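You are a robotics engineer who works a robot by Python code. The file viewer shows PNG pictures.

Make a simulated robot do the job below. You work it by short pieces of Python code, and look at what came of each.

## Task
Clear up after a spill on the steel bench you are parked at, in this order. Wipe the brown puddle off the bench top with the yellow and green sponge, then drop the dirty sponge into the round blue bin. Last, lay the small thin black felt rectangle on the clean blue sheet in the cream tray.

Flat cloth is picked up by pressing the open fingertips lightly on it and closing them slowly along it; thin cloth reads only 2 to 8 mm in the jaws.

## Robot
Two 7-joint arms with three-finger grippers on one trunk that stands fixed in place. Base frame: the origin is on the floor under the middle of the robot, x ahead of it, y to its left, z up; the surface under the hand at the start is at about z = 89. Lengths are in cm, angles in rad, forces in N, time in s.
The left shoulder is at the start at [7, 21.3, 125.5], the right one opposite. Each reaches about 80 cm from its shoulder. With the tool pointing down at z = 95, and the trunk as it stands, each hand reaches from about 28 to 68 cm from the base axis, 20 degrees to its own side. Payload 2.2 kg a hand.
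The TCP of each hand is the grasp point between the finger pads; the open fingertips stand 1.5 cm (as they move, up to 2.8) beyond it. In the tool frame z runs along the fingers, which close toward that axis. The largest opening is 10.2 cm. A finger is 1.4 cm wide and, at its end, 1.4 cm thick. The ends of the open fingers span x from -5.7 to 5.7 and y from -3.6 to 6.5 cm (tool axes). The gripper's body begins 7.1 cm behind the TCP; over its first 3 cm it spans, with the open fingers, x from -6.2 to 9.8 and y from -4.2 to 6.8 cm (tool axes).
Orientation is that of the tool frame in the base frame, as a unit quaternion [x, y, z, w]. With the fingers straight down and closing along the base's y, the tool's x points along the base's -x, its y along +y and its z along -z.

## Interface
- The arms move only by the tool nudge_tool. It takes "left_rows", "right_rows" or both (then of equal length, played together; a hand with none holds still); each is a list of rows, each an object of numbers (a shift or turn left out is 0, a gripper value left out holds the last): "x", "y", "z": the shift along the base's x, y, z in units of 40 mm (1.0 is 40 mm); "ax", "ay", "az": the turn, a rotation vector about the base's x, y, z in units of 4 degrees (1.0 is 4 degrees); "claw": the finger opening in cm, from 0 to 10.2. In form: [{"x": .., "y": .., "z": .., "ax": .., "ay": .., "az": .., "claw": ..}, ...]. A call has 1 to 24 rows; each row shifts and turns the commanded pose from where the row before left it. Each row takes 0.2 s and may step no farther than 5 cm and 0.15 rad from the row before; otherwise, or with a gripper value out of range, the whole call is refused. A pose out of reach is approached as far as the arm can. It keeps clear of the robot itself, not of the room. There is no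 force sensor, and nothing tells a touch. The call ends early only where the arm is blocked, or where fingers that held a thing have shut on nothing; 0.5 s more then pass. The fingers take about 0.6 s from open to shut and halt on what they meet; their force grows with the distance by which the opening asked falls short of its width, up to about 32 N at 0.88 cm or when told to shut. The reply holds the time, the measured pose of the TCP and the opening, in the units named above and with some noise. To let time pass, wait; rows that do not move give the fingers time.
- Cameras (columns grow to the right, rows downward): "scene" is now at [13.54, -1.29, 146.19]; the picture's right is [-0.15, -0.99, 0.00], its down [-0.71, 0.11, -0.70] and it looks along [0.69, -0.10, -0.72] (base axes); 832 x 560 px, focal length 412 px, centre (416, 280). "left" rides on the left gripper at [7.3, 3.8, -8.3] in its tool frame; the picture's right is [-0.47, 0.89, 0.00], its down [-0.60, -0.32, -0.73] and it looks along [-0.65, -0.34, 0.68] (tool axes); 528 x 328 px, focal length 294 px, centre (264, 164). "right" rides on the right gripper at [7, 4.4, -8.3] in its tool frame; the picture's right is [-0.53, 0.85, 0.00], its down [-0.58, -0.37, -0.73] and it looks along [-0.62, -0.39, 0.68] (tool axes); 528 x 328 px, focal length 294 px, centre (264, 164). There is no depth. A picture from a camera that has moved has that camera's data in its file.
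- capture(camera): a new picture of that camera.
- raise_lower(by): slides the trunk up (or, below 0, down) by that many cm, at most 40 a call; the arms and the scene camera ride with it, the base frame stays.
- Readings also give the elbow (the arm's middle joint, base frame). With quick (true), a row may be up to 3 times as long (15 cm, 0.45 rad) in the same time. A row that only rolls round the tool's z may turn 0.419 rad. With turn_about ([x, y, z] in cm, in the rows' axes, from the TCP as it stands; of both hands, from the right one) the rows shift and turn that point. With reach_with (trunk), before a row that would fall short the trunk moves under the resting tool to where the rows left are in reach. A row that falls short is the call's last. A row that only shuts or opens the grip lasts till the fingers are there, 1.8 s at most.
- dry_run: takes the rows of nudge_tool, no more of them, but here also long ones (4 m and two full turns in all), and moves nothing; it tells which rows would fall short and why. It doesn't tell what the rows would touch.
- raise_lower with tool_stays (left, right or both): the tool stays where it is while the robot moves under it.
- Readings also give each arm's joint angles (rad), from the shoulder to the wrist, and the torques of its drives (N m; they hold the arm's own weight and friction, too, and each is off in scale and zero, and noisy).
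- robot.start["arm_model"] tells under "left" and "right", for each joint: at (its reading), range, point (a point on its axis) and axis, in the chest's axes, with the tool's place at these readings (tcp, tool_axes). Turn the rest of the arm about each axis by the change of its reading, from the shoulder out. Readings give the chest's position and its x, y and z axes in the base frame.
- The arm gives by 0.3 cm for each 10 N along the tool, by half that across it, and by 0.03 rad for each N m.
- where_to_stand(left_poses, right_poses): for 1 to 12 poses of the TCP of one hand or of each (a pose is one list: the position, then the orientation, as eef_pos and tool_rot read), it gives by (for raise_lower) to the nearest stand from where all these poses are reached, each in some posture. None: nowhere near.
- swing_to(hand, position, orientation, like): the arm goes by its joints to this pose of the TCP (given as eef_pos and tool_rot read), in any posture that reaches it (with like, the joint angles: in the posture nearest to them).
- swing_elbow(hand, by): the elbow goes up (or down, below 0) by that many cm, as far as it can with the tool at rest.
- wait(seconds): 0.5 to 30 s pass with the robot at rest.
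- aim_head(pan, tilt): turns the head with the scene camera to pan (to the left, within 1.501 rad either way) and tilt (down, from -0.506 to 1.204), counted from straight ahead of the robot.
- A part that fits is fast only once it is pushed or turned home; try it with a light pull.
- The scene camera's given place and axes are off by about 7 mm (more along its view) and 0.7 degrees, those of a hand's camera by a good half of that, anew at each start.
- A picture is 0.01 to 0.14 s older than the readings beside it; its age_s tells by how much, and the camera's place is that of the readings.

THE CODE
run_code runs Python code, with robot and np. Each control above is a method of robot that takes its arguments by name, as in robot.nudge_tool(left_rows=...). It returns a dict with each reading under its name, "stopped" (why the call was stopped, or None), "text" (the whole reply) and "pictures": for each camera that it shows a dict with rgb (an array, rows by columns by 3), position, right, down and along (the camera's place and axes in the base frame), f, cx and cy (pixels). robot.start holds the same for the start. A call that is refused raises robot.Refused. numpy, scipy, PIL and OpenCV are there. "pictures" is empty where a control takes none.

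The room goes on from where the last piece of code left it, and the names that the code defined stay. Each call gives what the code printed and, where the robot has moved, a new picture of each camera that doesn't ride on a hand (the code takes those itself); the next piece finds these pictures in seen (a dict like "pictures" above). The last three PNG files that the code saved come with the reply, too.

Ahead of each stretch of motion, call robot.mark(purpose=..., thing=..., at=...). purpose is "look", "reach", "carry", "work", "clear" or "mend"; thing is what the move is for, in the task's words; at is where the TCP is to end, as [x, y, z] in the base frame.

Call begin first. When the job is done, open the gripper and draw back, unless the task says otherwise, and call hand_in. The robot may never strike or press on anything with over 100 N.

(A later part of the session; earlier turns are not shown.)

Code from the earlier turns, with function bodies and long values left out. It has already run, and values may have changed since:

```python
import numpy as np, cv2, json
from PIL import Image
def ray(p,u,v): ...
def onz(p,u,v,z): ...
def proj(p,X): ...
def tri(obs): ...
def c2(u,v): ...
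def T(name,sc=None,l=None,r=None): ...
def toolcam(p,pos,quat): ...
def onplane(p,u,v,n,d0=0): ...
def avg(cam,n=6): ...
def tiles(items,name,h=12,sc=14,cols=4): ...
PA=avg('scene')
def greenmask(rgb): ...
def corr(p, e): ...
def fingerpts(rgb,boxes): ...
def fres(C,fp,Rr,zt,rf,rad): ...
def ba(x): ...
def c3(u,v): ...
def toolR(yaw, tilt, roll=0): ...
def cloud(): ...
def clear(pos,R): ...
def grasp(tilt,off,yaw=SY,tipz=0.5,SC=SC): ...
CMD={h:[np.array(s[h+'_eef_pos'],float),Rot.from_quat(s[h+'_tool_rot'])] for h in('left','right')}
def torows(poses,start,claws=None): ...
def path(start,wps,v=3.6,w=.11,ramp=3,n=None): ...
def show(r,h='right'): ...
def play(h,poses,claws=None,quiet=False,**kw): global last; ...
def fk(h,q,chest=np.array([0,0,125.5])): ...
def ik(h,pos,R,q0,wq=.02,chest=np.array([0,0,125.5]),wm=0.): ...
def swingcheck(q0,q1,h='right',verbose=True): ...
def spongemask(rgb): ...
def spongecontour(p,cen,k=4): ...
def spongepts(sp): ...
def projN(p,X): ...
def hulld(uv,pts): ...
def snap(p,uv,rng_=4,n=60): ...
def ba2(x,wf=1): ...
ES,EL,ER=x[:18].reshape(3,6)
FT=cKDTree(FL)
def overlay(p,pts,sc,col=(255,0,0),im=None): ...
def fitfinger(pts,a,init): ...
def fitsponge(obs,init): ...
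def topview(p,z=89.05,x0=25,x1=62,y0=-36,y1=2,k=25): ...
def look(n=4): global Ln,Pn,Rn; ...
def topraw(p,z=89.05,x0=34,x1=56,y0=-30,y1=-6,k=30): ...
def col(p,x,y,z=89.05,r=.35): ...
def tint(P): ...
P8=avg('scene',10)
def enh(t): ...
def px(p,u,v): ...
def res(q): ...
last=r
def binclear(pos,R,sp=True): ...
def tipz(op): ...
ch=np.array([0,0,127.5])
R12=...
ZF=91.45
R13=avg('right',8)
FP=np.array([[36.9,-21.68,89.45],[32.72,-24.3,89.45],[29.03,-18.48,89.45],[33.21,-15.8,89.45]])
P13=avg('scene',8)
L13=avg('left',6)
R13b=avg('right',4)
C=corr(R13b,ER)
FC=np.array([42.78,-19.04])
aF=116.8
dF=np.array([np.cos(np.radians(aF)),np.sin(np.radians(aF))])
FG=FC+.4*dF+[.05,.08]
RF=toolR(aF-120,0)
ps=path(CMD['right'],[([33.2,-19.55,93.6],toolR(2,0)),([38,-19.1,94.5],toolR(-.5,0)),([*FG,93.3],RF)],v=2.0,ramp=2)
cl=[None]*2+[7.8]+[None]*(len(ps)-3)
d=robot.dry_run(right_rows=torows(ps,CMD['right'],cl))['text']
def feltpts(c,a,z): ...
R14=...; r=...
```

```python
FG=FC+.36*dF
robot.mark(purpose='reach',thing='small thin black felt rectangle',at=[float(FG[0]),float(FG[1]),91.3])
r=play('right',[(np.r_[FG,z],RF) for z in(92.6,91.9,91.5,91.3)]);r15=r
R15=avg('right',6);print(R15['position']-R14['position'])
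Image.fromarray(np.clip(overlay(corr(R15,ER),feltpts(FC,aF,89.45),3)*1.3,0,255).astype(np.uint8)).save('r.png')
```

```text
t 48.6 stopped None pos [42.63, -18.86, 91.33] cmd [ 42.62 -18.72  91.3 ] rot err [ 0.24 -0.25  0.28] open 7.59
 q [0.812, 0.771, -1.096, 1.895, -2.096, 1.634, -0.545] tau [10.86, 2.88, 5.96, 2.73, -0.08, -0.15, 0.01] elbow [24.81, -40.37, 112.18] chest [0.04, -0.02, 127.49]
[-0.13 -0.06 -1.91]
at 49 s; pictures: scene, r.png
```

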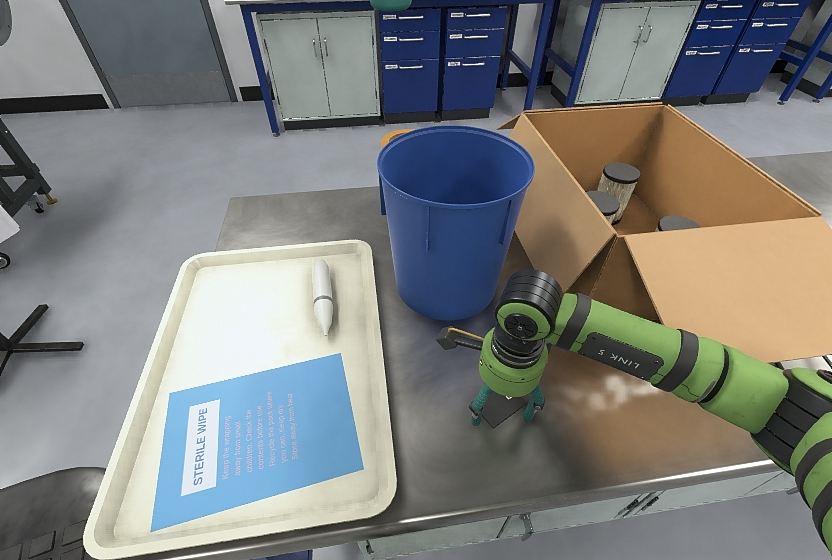

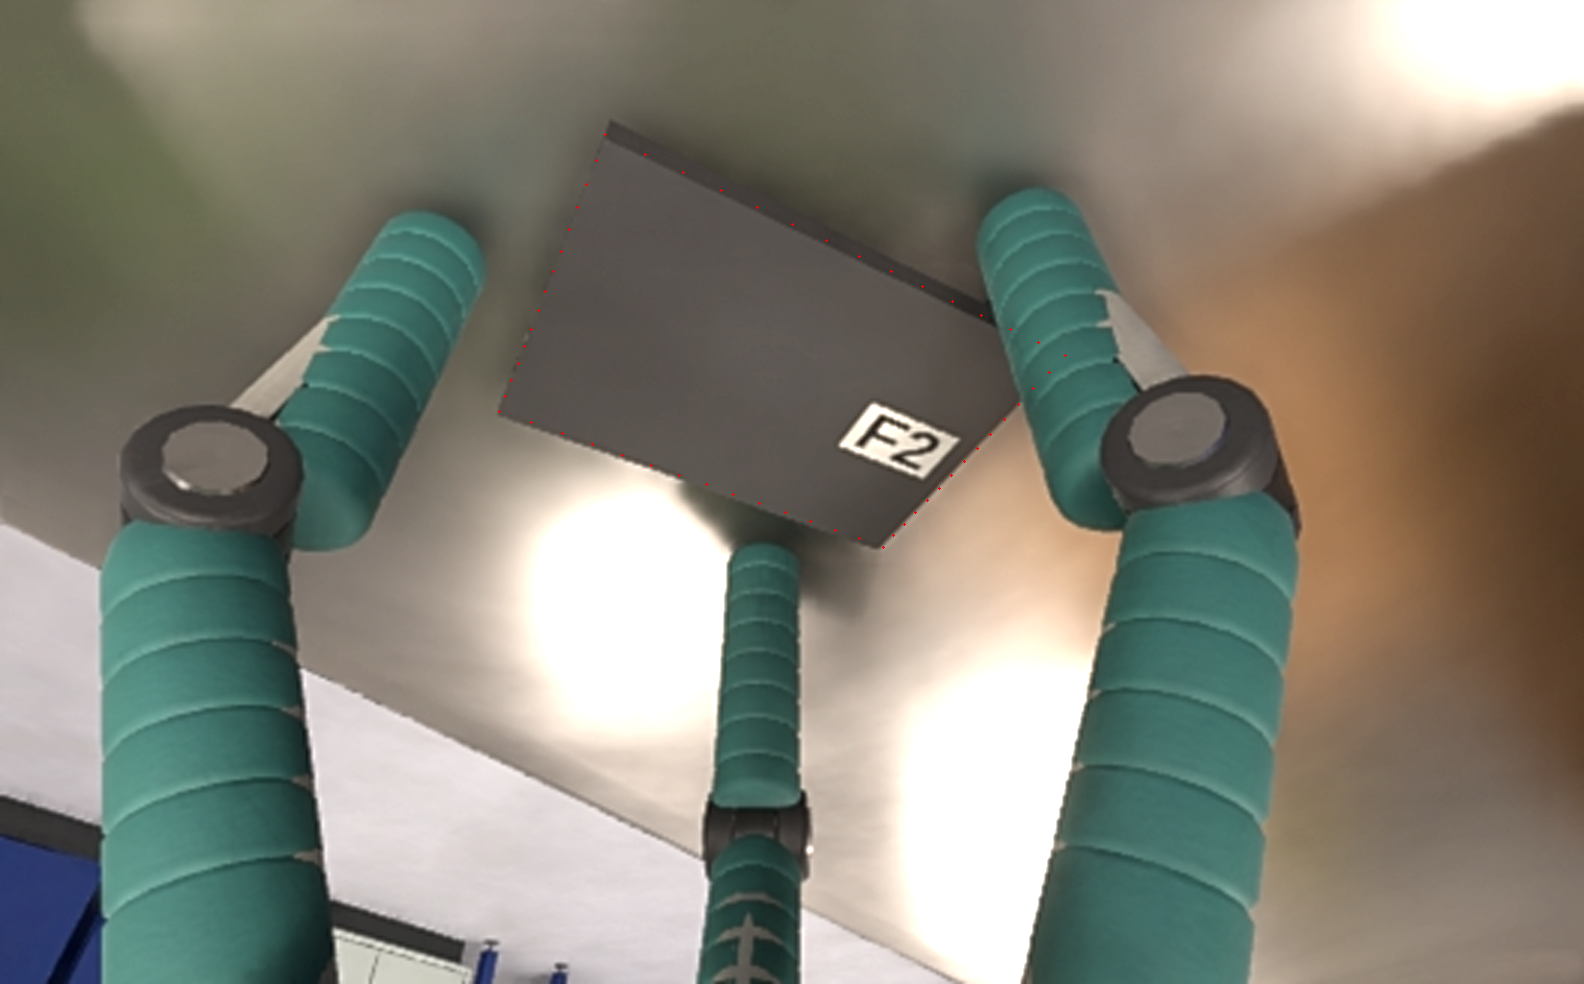

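```python
r=play('right',[(np.r_[FG,z],RF) for z in(91.3,91.33,91.37,91.4,91.42,91.42)],[7.3,6.95,6.6,6.25,5.9,5.55]);r16=r
R16=avg('right',6);print(R16['position']-R15['position'])
Image.fromarray(np.clip(overlay(corr(R16,ER),feltpts(FC,aF,89.45),3)*1.3,0,255).astype(np.uint8)).save('r.png')
```

```text
t 50.4 stopped None pos [42.55, -18.82, 91.5] cmd [ 42.62 -18.72  91.42] rot err [0.   0.   0.12] open 5.67
 q [0.815, 0.771, -1.094, 1.895, -2.091, 1.641, -0.541] tau [11.0, 3.82, 5.54, 1.96, -0.23, 0.02, 0.0] elbow [24.92, -40.92, 112.47] chest [-0.01, 0.01, 127.5]
[ 0.03 -0.08  0.26]
at 50 s; pictures: scene, r.png
```

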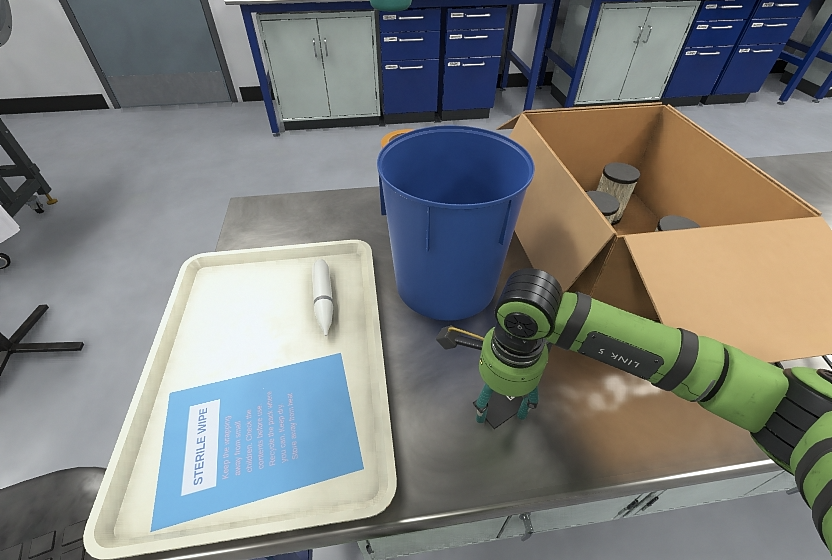

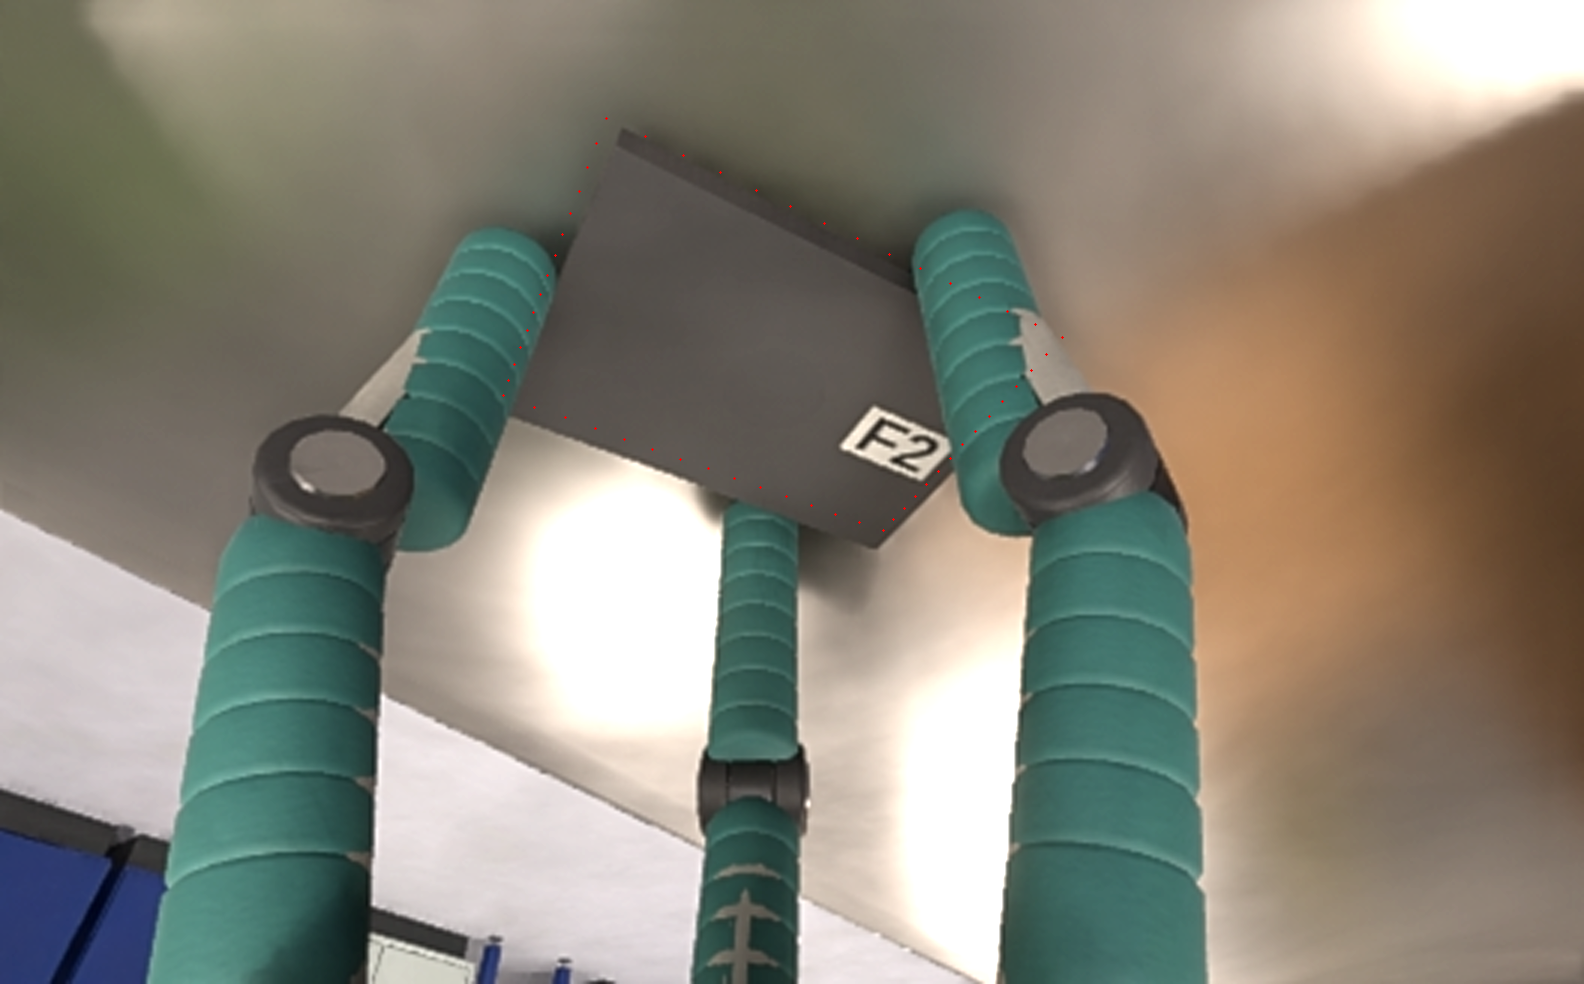

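```python
TP=np.array([43.7,15.5]);RT=toolR(20,0)
print(robot.dry_run(right_rows=torows([([42.7,-16,97.5],RF),([43,-2,99],toolR(8,0)),([*TP,95],RT),([*TP,91.6],RT)],CMD['right']))['text'])
robot.mark(purpose='carry',thing='black felt rectangle to the blue sheet in the cream tray',at=[43.7,15.5,91.9])
ps=[(np.array(p_),RF) for p_ in([*FG,91.9],[*FG,93],[FG[0],FG[1]+.3,94.6],[42.65,-17.6,96.2],[42.7,-16.5,97.2])]
r=play('right',ps)
R17=avg('right',6);P17=avg('scene',6)
Image.fromarray(np.clip(cv2.resize(R17['rgb'],None,fx=3,fy=3,interpolation=cv2.INTER_CUBIC)*1.3,0,255).astype(np.uint8)).save('r.png')
```

```text
every row is in reach
t 51.9 stopped None pos [42.63, -16.57, 97.3] cmd [ 42.7 -16.5  97.2] rot err [-0.08 -0.08  0.2 ] open 5.67
 q [0.918, 0.724, -1.056, 1.967, -1.997, 1.787, -0.447] tau [12.3, 1.66, 6.21, 2.17, 0.09, 0.05, 0.03] elbow [26.98, -39.35, 113.99] chest [0.05, 0.03, 127.49]
at 52 s; pictures: scene, r.png
```

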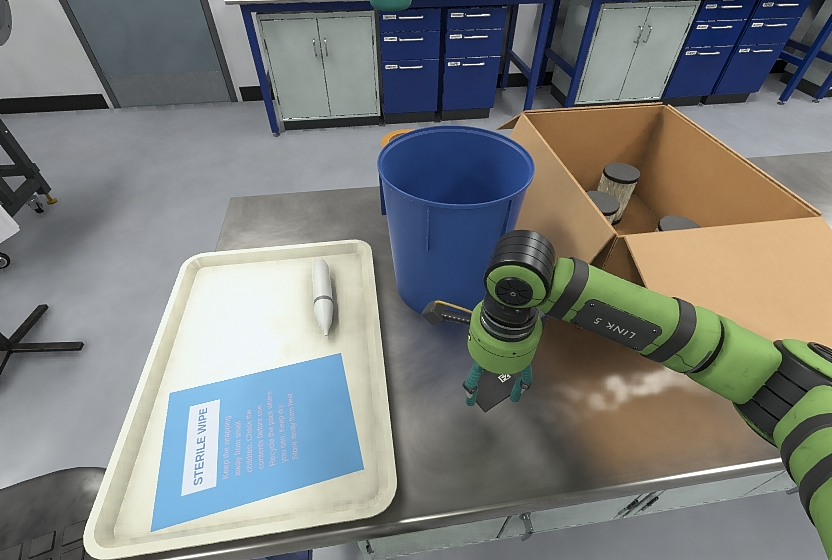

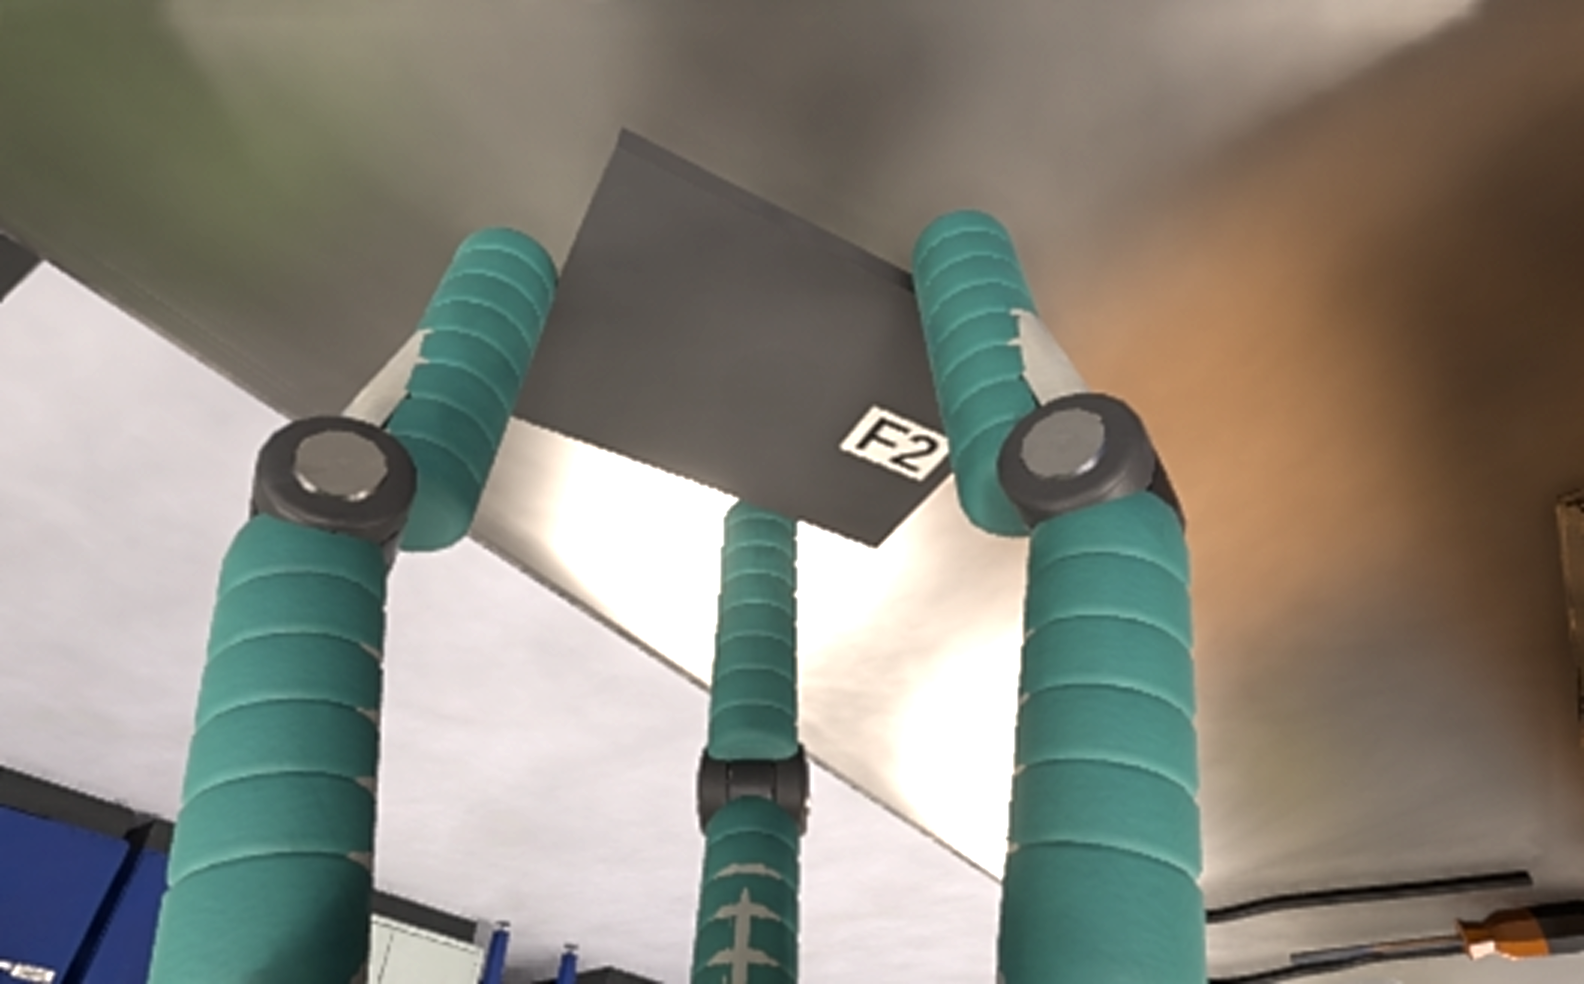

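```python
RT=toolR(12,0)
ps=path(CMD['right'],[([43,-6,98.6],toolR(2,0)),([43.4,7,97.8],toolR(8,0)),([*TP,93.8],RT)],v=2.8,ramp=3)
q=np.array(last['right_joint angles'])
for p_,R_ in ps:
    q,e=ik('right',p_,R_,q,wq=.3,wm=.03,chest=ch);el=fk('right',q,ch)[2][3];print(p_,round(binclear(p_,R_,False),1),el,round(FT.query(el)[0],1))
d=robot.dry_run(right_rows=torows(ps,CMD['right']))['text'];print(d)
if d.startswith('every'):
    r=play('right',ps);r18=r
    R18=avg('right',6);P18=avg('scene',6)
    Image.fromarray(cv2.resize(R18['rgb'],None,fx=3,fy=3,interpolation=cv2.INTER_CUBIC)).save('r.png')
    Image.fromarray(np.hstack([topraw(p,z=89.3,x0=30,x1=57,y0=-3,y1=24,k=28) for p in(corr(P8,ES),corr(R18,ER))])).save('a.png')
```

```text
[ 42.73 -15.59  97.4 ] 8.2 [ 27.7  -38.67 113.76] 12.2
[ 42.78 -13.78  97.76] 8.2 [ 28.67 -37.33 113.63] 11.5
[ 42.85 -11.05  98.22] 8.6 [ 30.02 -35.18 113.5 ] 11.0
[42.93 -8.32 98.51] 9.3 [ 31.21 -32.92 113.45] 11.2
[43.01 -5.59 98.6 ] 10.4 [ 32.2  -30.57 113.44] 12.1
[43.09 -2.82 98.55] 11.7 [ 33.   -28.13 113.51] 13.6
[43.18 -0.03 98.42] 12.7 [ 33.61 -25.62 113.67] 15.5
[43.26  2.74 98.22] 14.0 [ 34.03 -23.07 113.92] 17.6
[43.35  5.46 97.97] 15.5 [ 34.24 -20.52 114.26] 20.0
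[43.44  8.07 97.61] 17.2 [ 34.24 -18.01 114.65] 22.4
[43.52 10.61 96.71] 18.9 [ 33.93 -15.49 114.91] 24.8
[43.61 13.09 95.36] 20.6 [ 33.33 -12.9  115.11] 27.3
[43.67 14.7  94.33] 21.7 [ 32.76 -11.07 115.28] 29.1
[43.7 15.5 93.8] 22.3 [ 32.42 -10.11 115.41] 30.0
every row is in reach
t 55.1 stopped None pos [43.77, 15.27, 93.98] cmd [43.7 15.5 93.8] rot err [0.16 0.02 0.18] open 5.67
 q [1.173, -0.271, -1.449, 1.025, -2.016, 1.557, -0.511] tau [13.19, -3.68, 5.01, 2.4, -0.06, -0.11, -0.01] elbow [33.04, -10.38, 116.63] chest [0.04, -0.03, 127.49]
at 55 s; pictures: scene, r.png, a.png
```

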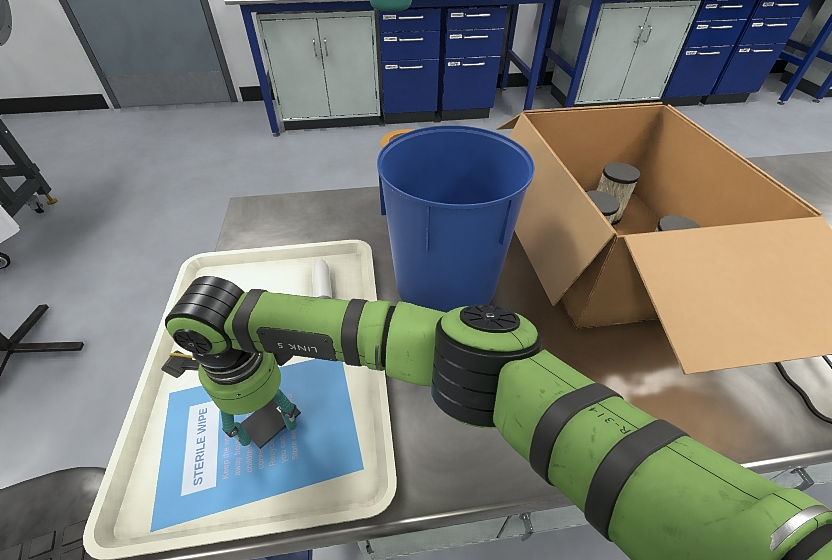

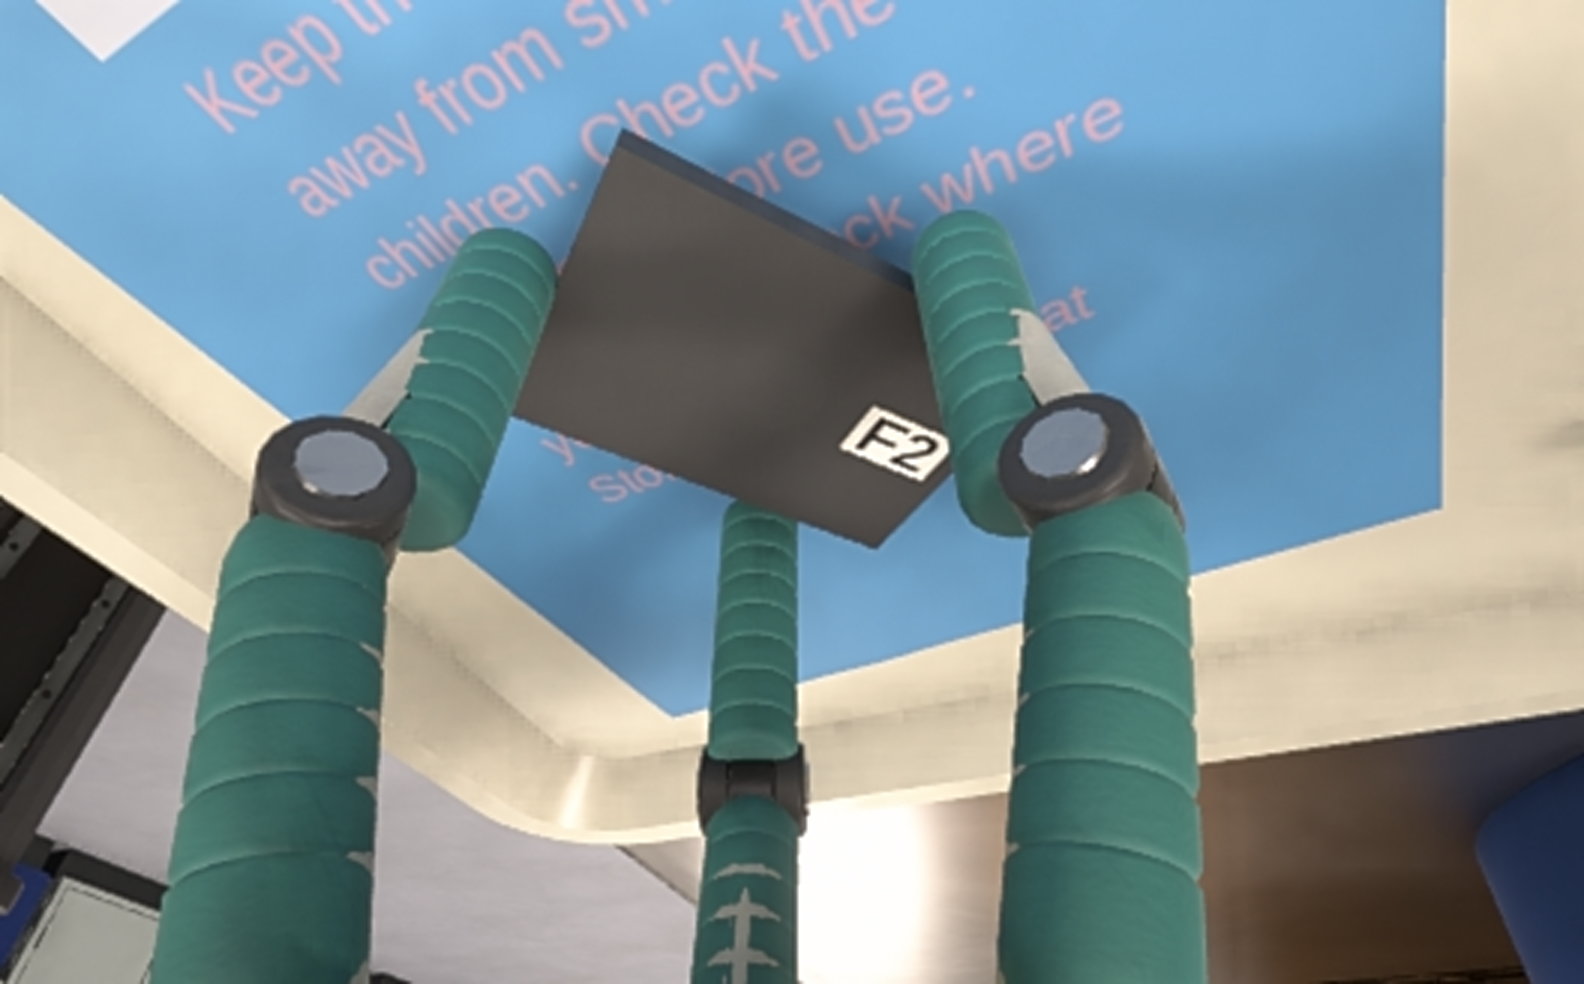

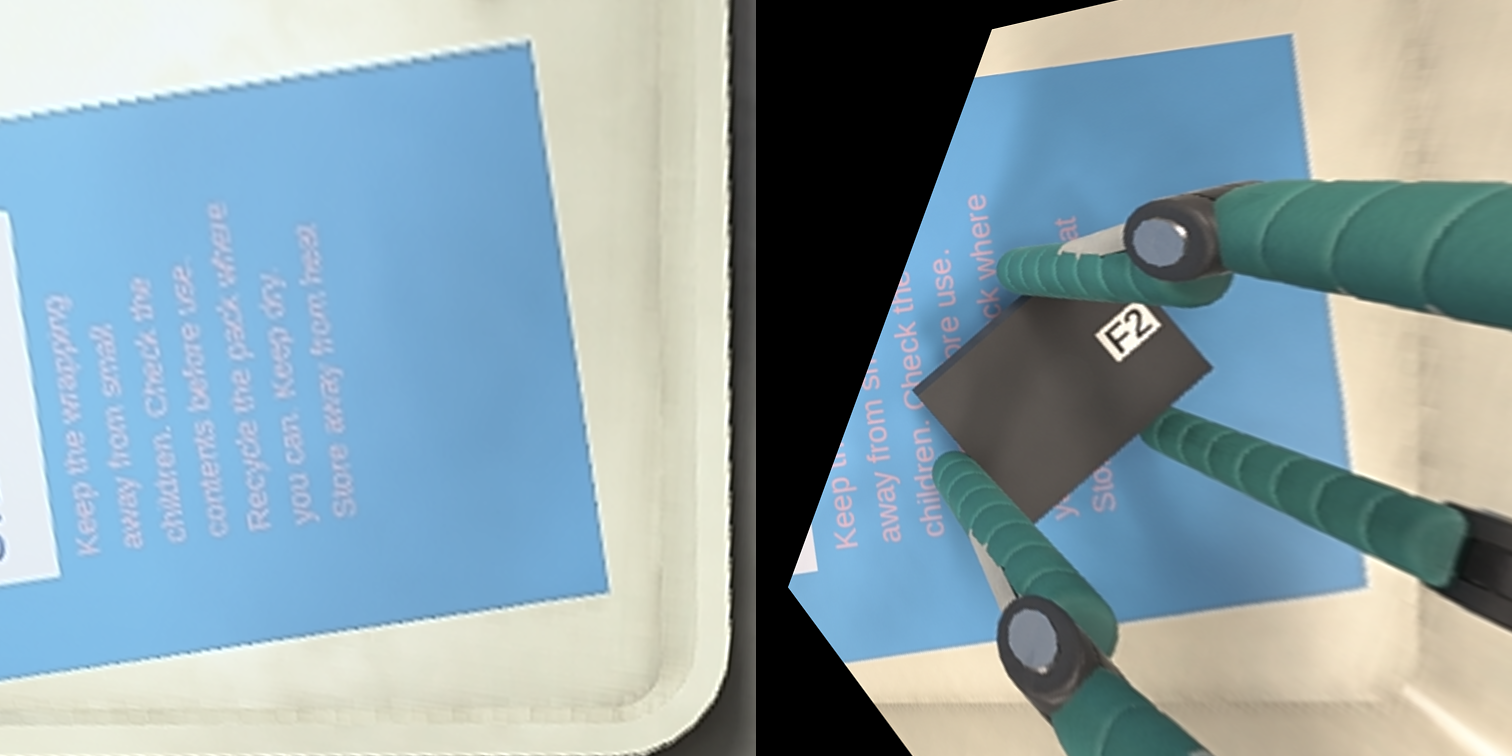

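```python
r=play('right',[(np.r_[TP,z],RT) for z in(93.1,92.3,91.85,91.68)])
robot.mark(purpose='clear',thing='black felt rectangle on the blue sheet',at=[40,-4,110])
r=play('right',[(np.r_[TP,91.68],RT)]*3,[6.2,6.9,7.8])
R19=avg('right',4)
Image.fromarray(cv2.resize(R19['rgb'],None,fx=3,fy=3,interpolation=cv2.INTER_CUBIC)).save('r.png')
EP=np.array([40,-4,110.]);RE=toolR(20,20)
ps=path(CMD['right'],[([43.6,15.2,96.5],RT),([42,7,105],toolR(15,8)),(EP,RE)],v=3.2,ramp=3)
q=np.array(last['right_joint angles'])
for p_,R_ in ps:
    q,e=ik('right',p_,R_,q,wq=.3,wm=.03,chest=ch);J=fk('right',q,ch)[2];print(p_,round(binclear(p_,R_,False),1),J[3],round(FT.query(J[3])[0],1),J[5])
print(robot.dry_run(right_rows=torows(ps,CMD['right']))['text'])
```

```text
t 56.1 stopped None pos [43.87, 15.25, 92.01] cmd [43.7  15.5  91.68] rot err [ 0.09 -0.07  0.34] open 5.67
 q [1.145, -0.281, -1.473, 0.983, -2.03, 1.518, -0.529] tau [11.66, -3.33, 3.74, 1.85, 0.23, 0.03, -0.03] elbow [32.54, -10.25, 115.88] chest [-0.03, -0.04, 127.51]
t 57.6 stopped None pos [43.76, 15.44, 91.9] cmd [43.7  15.5  91.68] rot err [ 0.09 -0.07  0.34] open 7.57
 q [1.141, -0.283, -1.477, 0.981, -2.032, 1.515, -0.527] tau [13.58, -3.49, 5.06, 2.54, 0.04, -0.03, 0.01] elbow [32.68, -10.31, 115.97] chest [-0.04, -0.05, 127.51]
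[43.69 15.48 92.72] 22.3 [ 32.91 -10.24 116.38] 30.2 [ 43.69  15.49 114.07]
[43.66 15.38 94.71] 22.2 [ 33.41 -10.64 117.2 ] 30.1 [ 43.65  15.38 116.06]
[43.55 15.02 97.32] 22.1 [ 34.1  -11.46 118.21] 29.8 [ 43.32  14.96 118.67]
[43.27 13.65 99.67] 21.4 [ 34.97 -13.5  118.88] 28.2 [ 42.33  13.42 121.  ]
[ 42.84  11.43 101.82] 20.3 [ 35.75 -16.19 119.43] 26.1 [ 41.2   11.02 123.11]
[ 42.36   8.88 103.73] 19.1 [ 36.25 -19.01 119.96] 24.0 [ 40.02   8.27 124.94]
[ 41.9    6.49 105.33] 18.1 [ 36.47 -21.61 120.47] 22.3 [ 38.81   5.64 126.44]
[ 41.46   4.1  106.76] 17.3 [ 36.43 -24.29 120.96] 20.8 [ 37.39   2.86 127.68]
[ 40.99   1.55 108.04] 16.8 [ 36.11 -27.11 121.42] 19.5 [ 35.97  -0.09 128.73]
[ 40.51  -1.15 109.14] 16.4 [ 35.44 -30.11 121.83] 18.5 [ 34.55  -3.22 129.53]
[ 40.17  -3.04 109.74] 15.7 [ 34.74 -32.23 122.08] 18.1 [ 33.61  -5.39 129.92]
[ 40.  -4. 110.] 15.4 [ 34.31 -33.34 122.22] 18.1 [ 33.13  -6.5  130.06]
every row is in reach
at 58 s; pictures: scene, r.png
```

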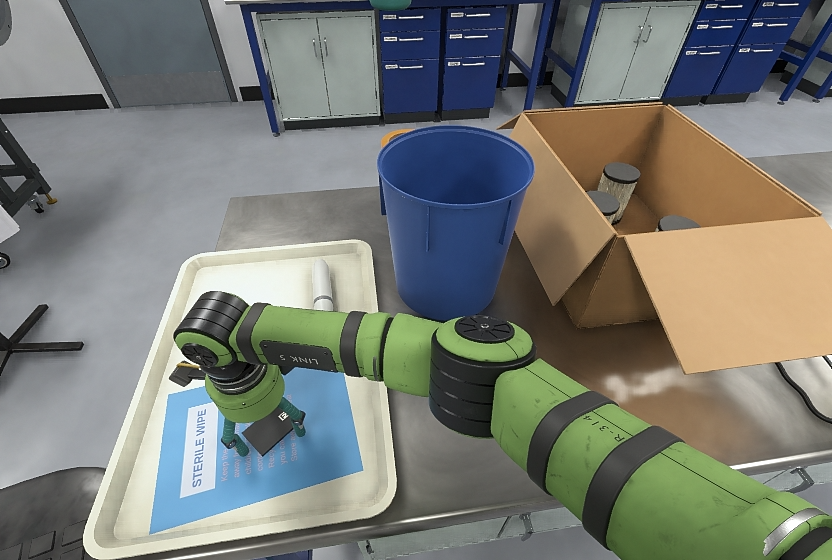

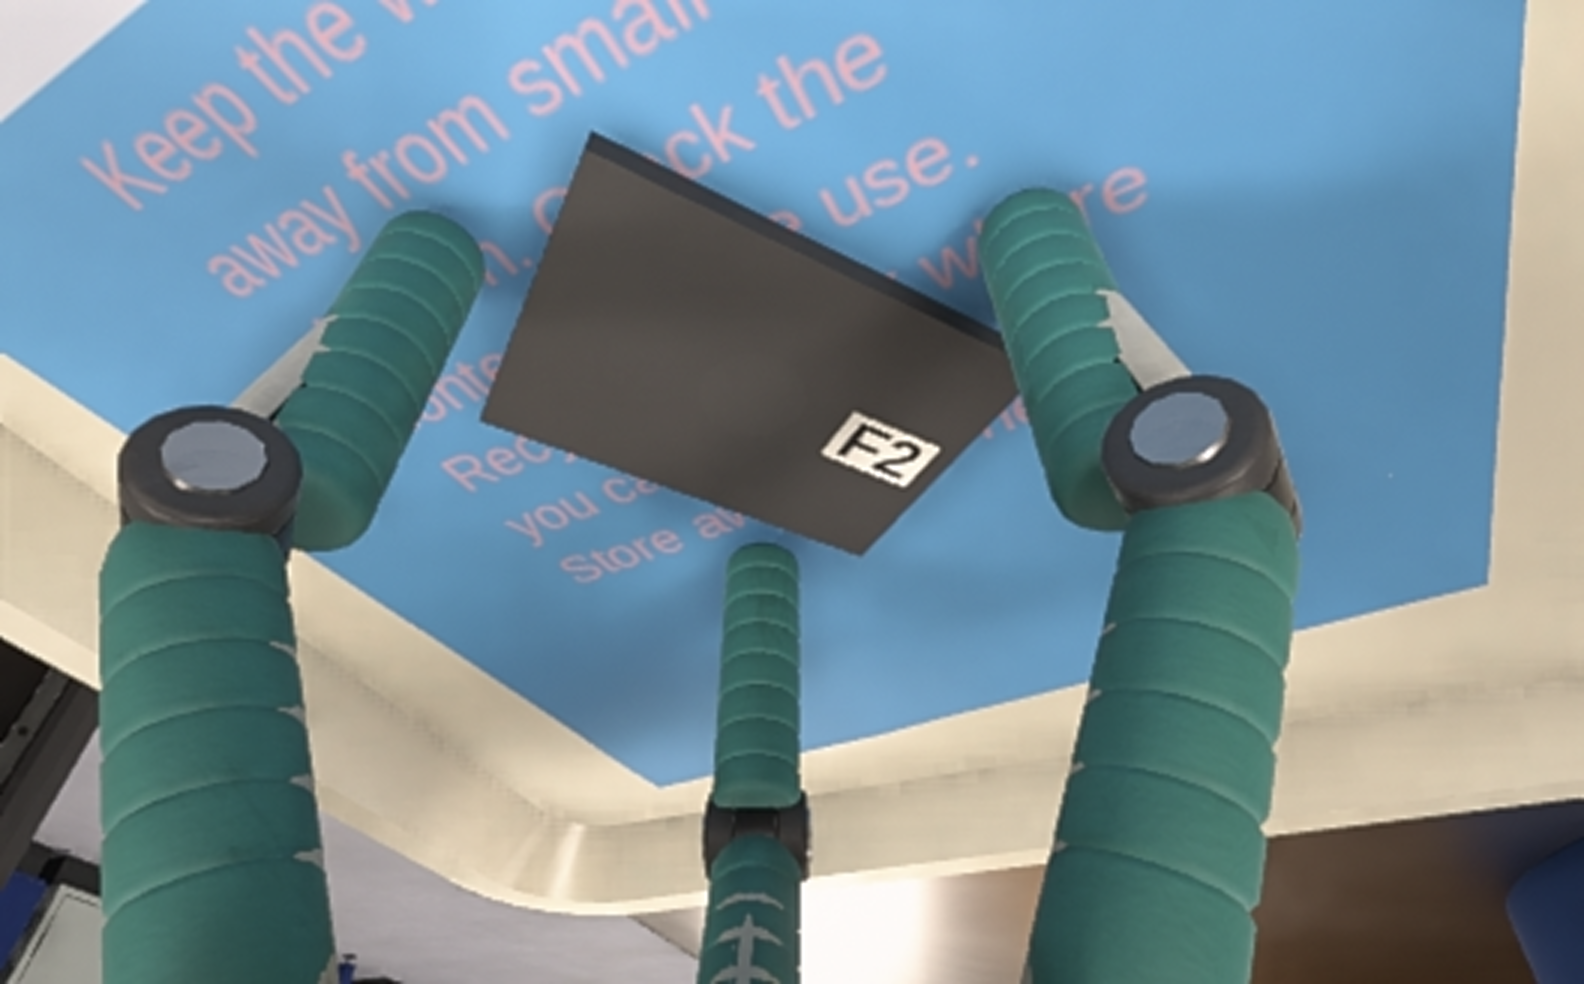

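```python
EP=np.array([40.5,-3,107.]);RE=toolR(18,14)
ps=path(CMD['right'],[([43.65,15.3,96.5],RT),([42.3,8,103.5],toolR(15,6)),(EP,RE)],v=3.2,ramp=3);cl=[None,10.0]+[None]*(len(ps)-2)
d=robot.dry_run(right_rows=torows(ps,CMD['right'],cl))['text'];print(d)
if d.startswith('every'):
    robot.mark(purpose='clear',thing='black felt rectangle on the blue sheet',at=EP.tolist())
    r=play('right',ps,cl)
    P20=avg('scene',6);R20=avg('right',6);L20=avg('left',6)
    Image.fromarray(cv2.resize(R20['rgb'],None,fx=2.5,fy=2.5,interpolation=cv2.INTER_CUBIC)).save('r.png')
    Image.fromarray(cv2.resize(L20['rgb'],None,fx=2.5,fy=2.5,interpolation=cv2.INTER_CUBIC)).save('l.png')
    Image.fromarray(np.hstack([topraw(corr(p,ES),z=89.2,x0=25,x1=85,y0=-55,y1=40,k=8) for p in(PA,P20)])).save('a.png')
```

```text
every row is in reach
t 60.3 stopped None pos [40.38, -3.36, 107.09] cmd [ 40.5  -3.  107. ] rot err [ 0.24 -0.11  0.22] open 9.77
 q [1.386, 0.471, -1.368, 2.147, -1.888, 1.691, -0.274] tau [12.65, 0.25, 6.71, 0.73, -0.26, -0.03, -0.03] elbow [34.75, -32.54, 122.82] chest [-0.07, -0.09, 127.5]
at 60 s; pictures: scene, r.png, l.png, a.png
```

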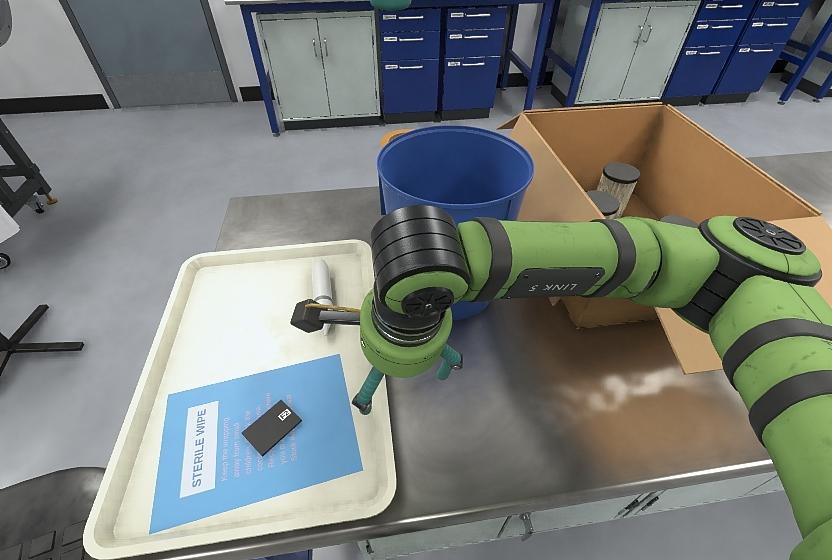

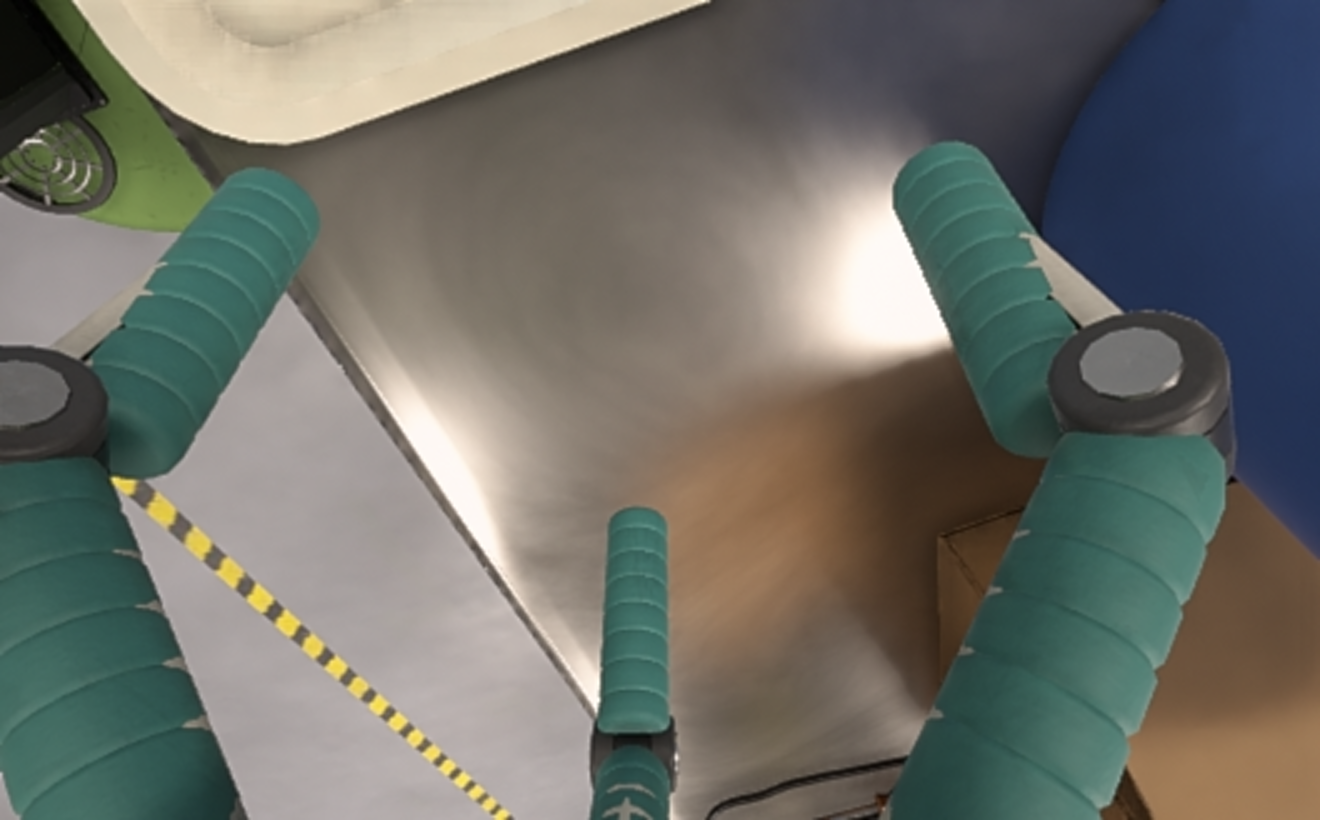

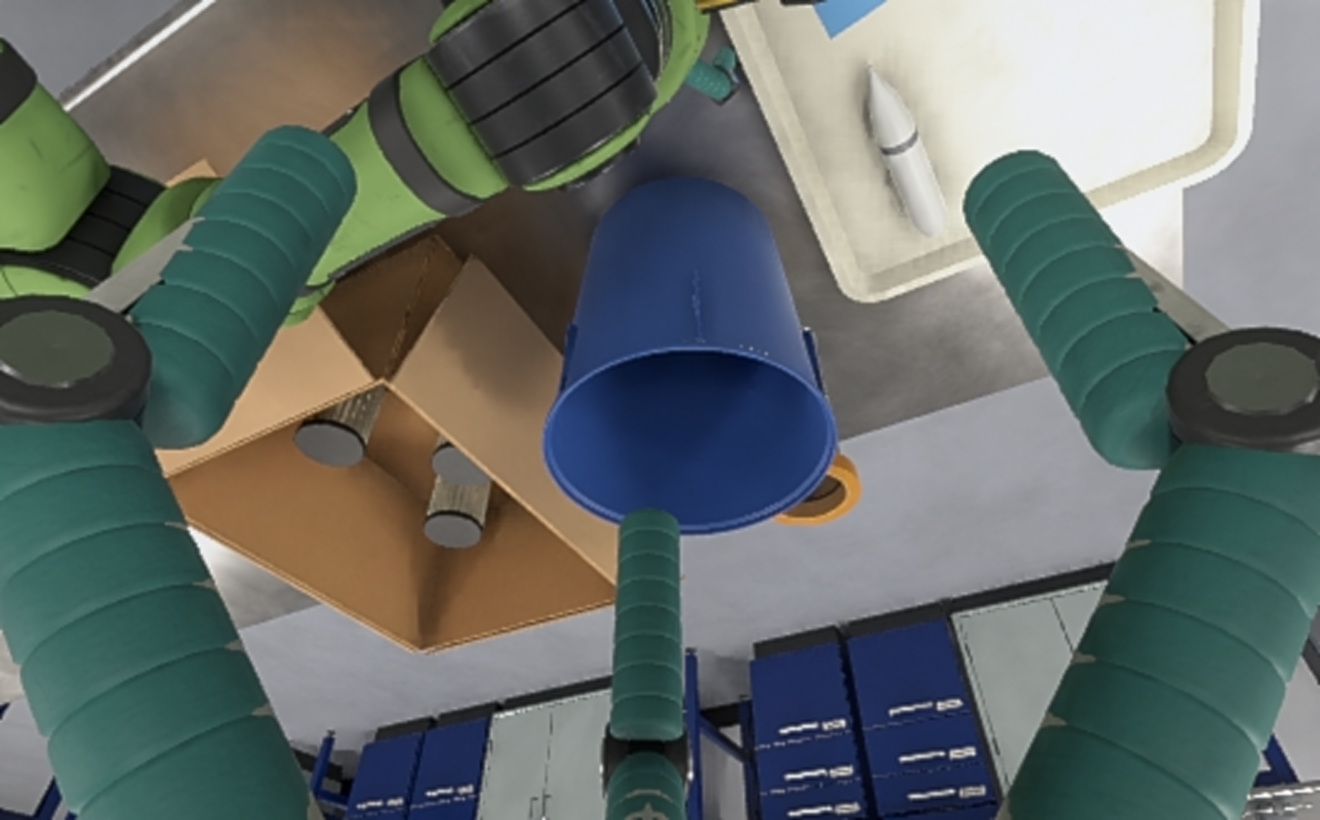

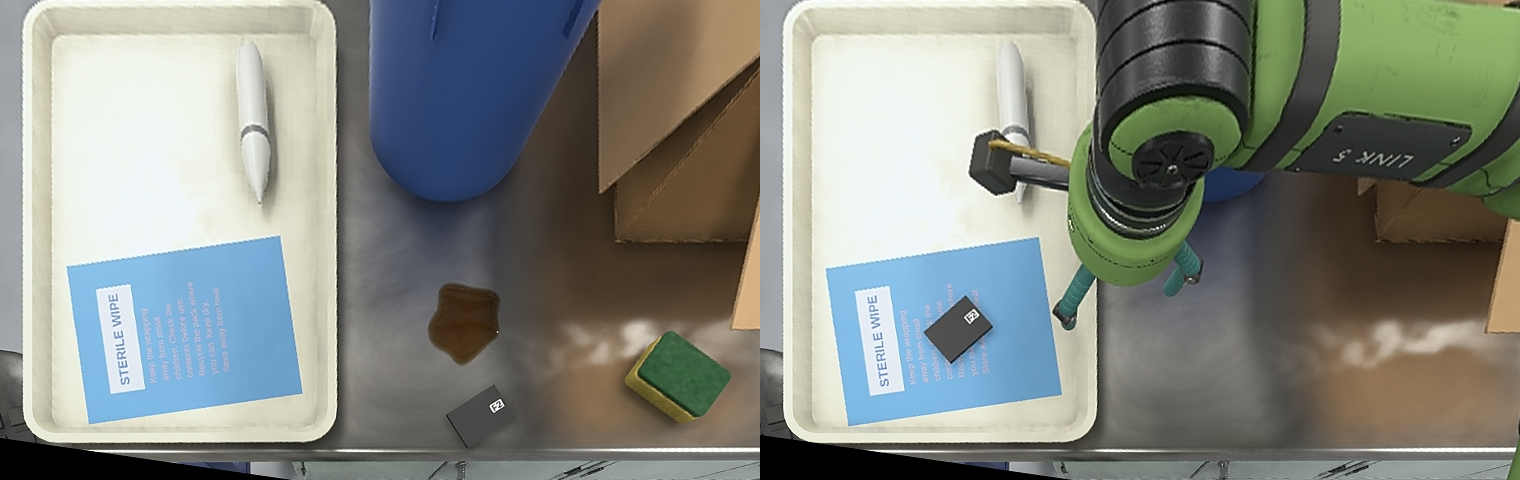

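Request:
hand_in()

```text
Handed in.
```

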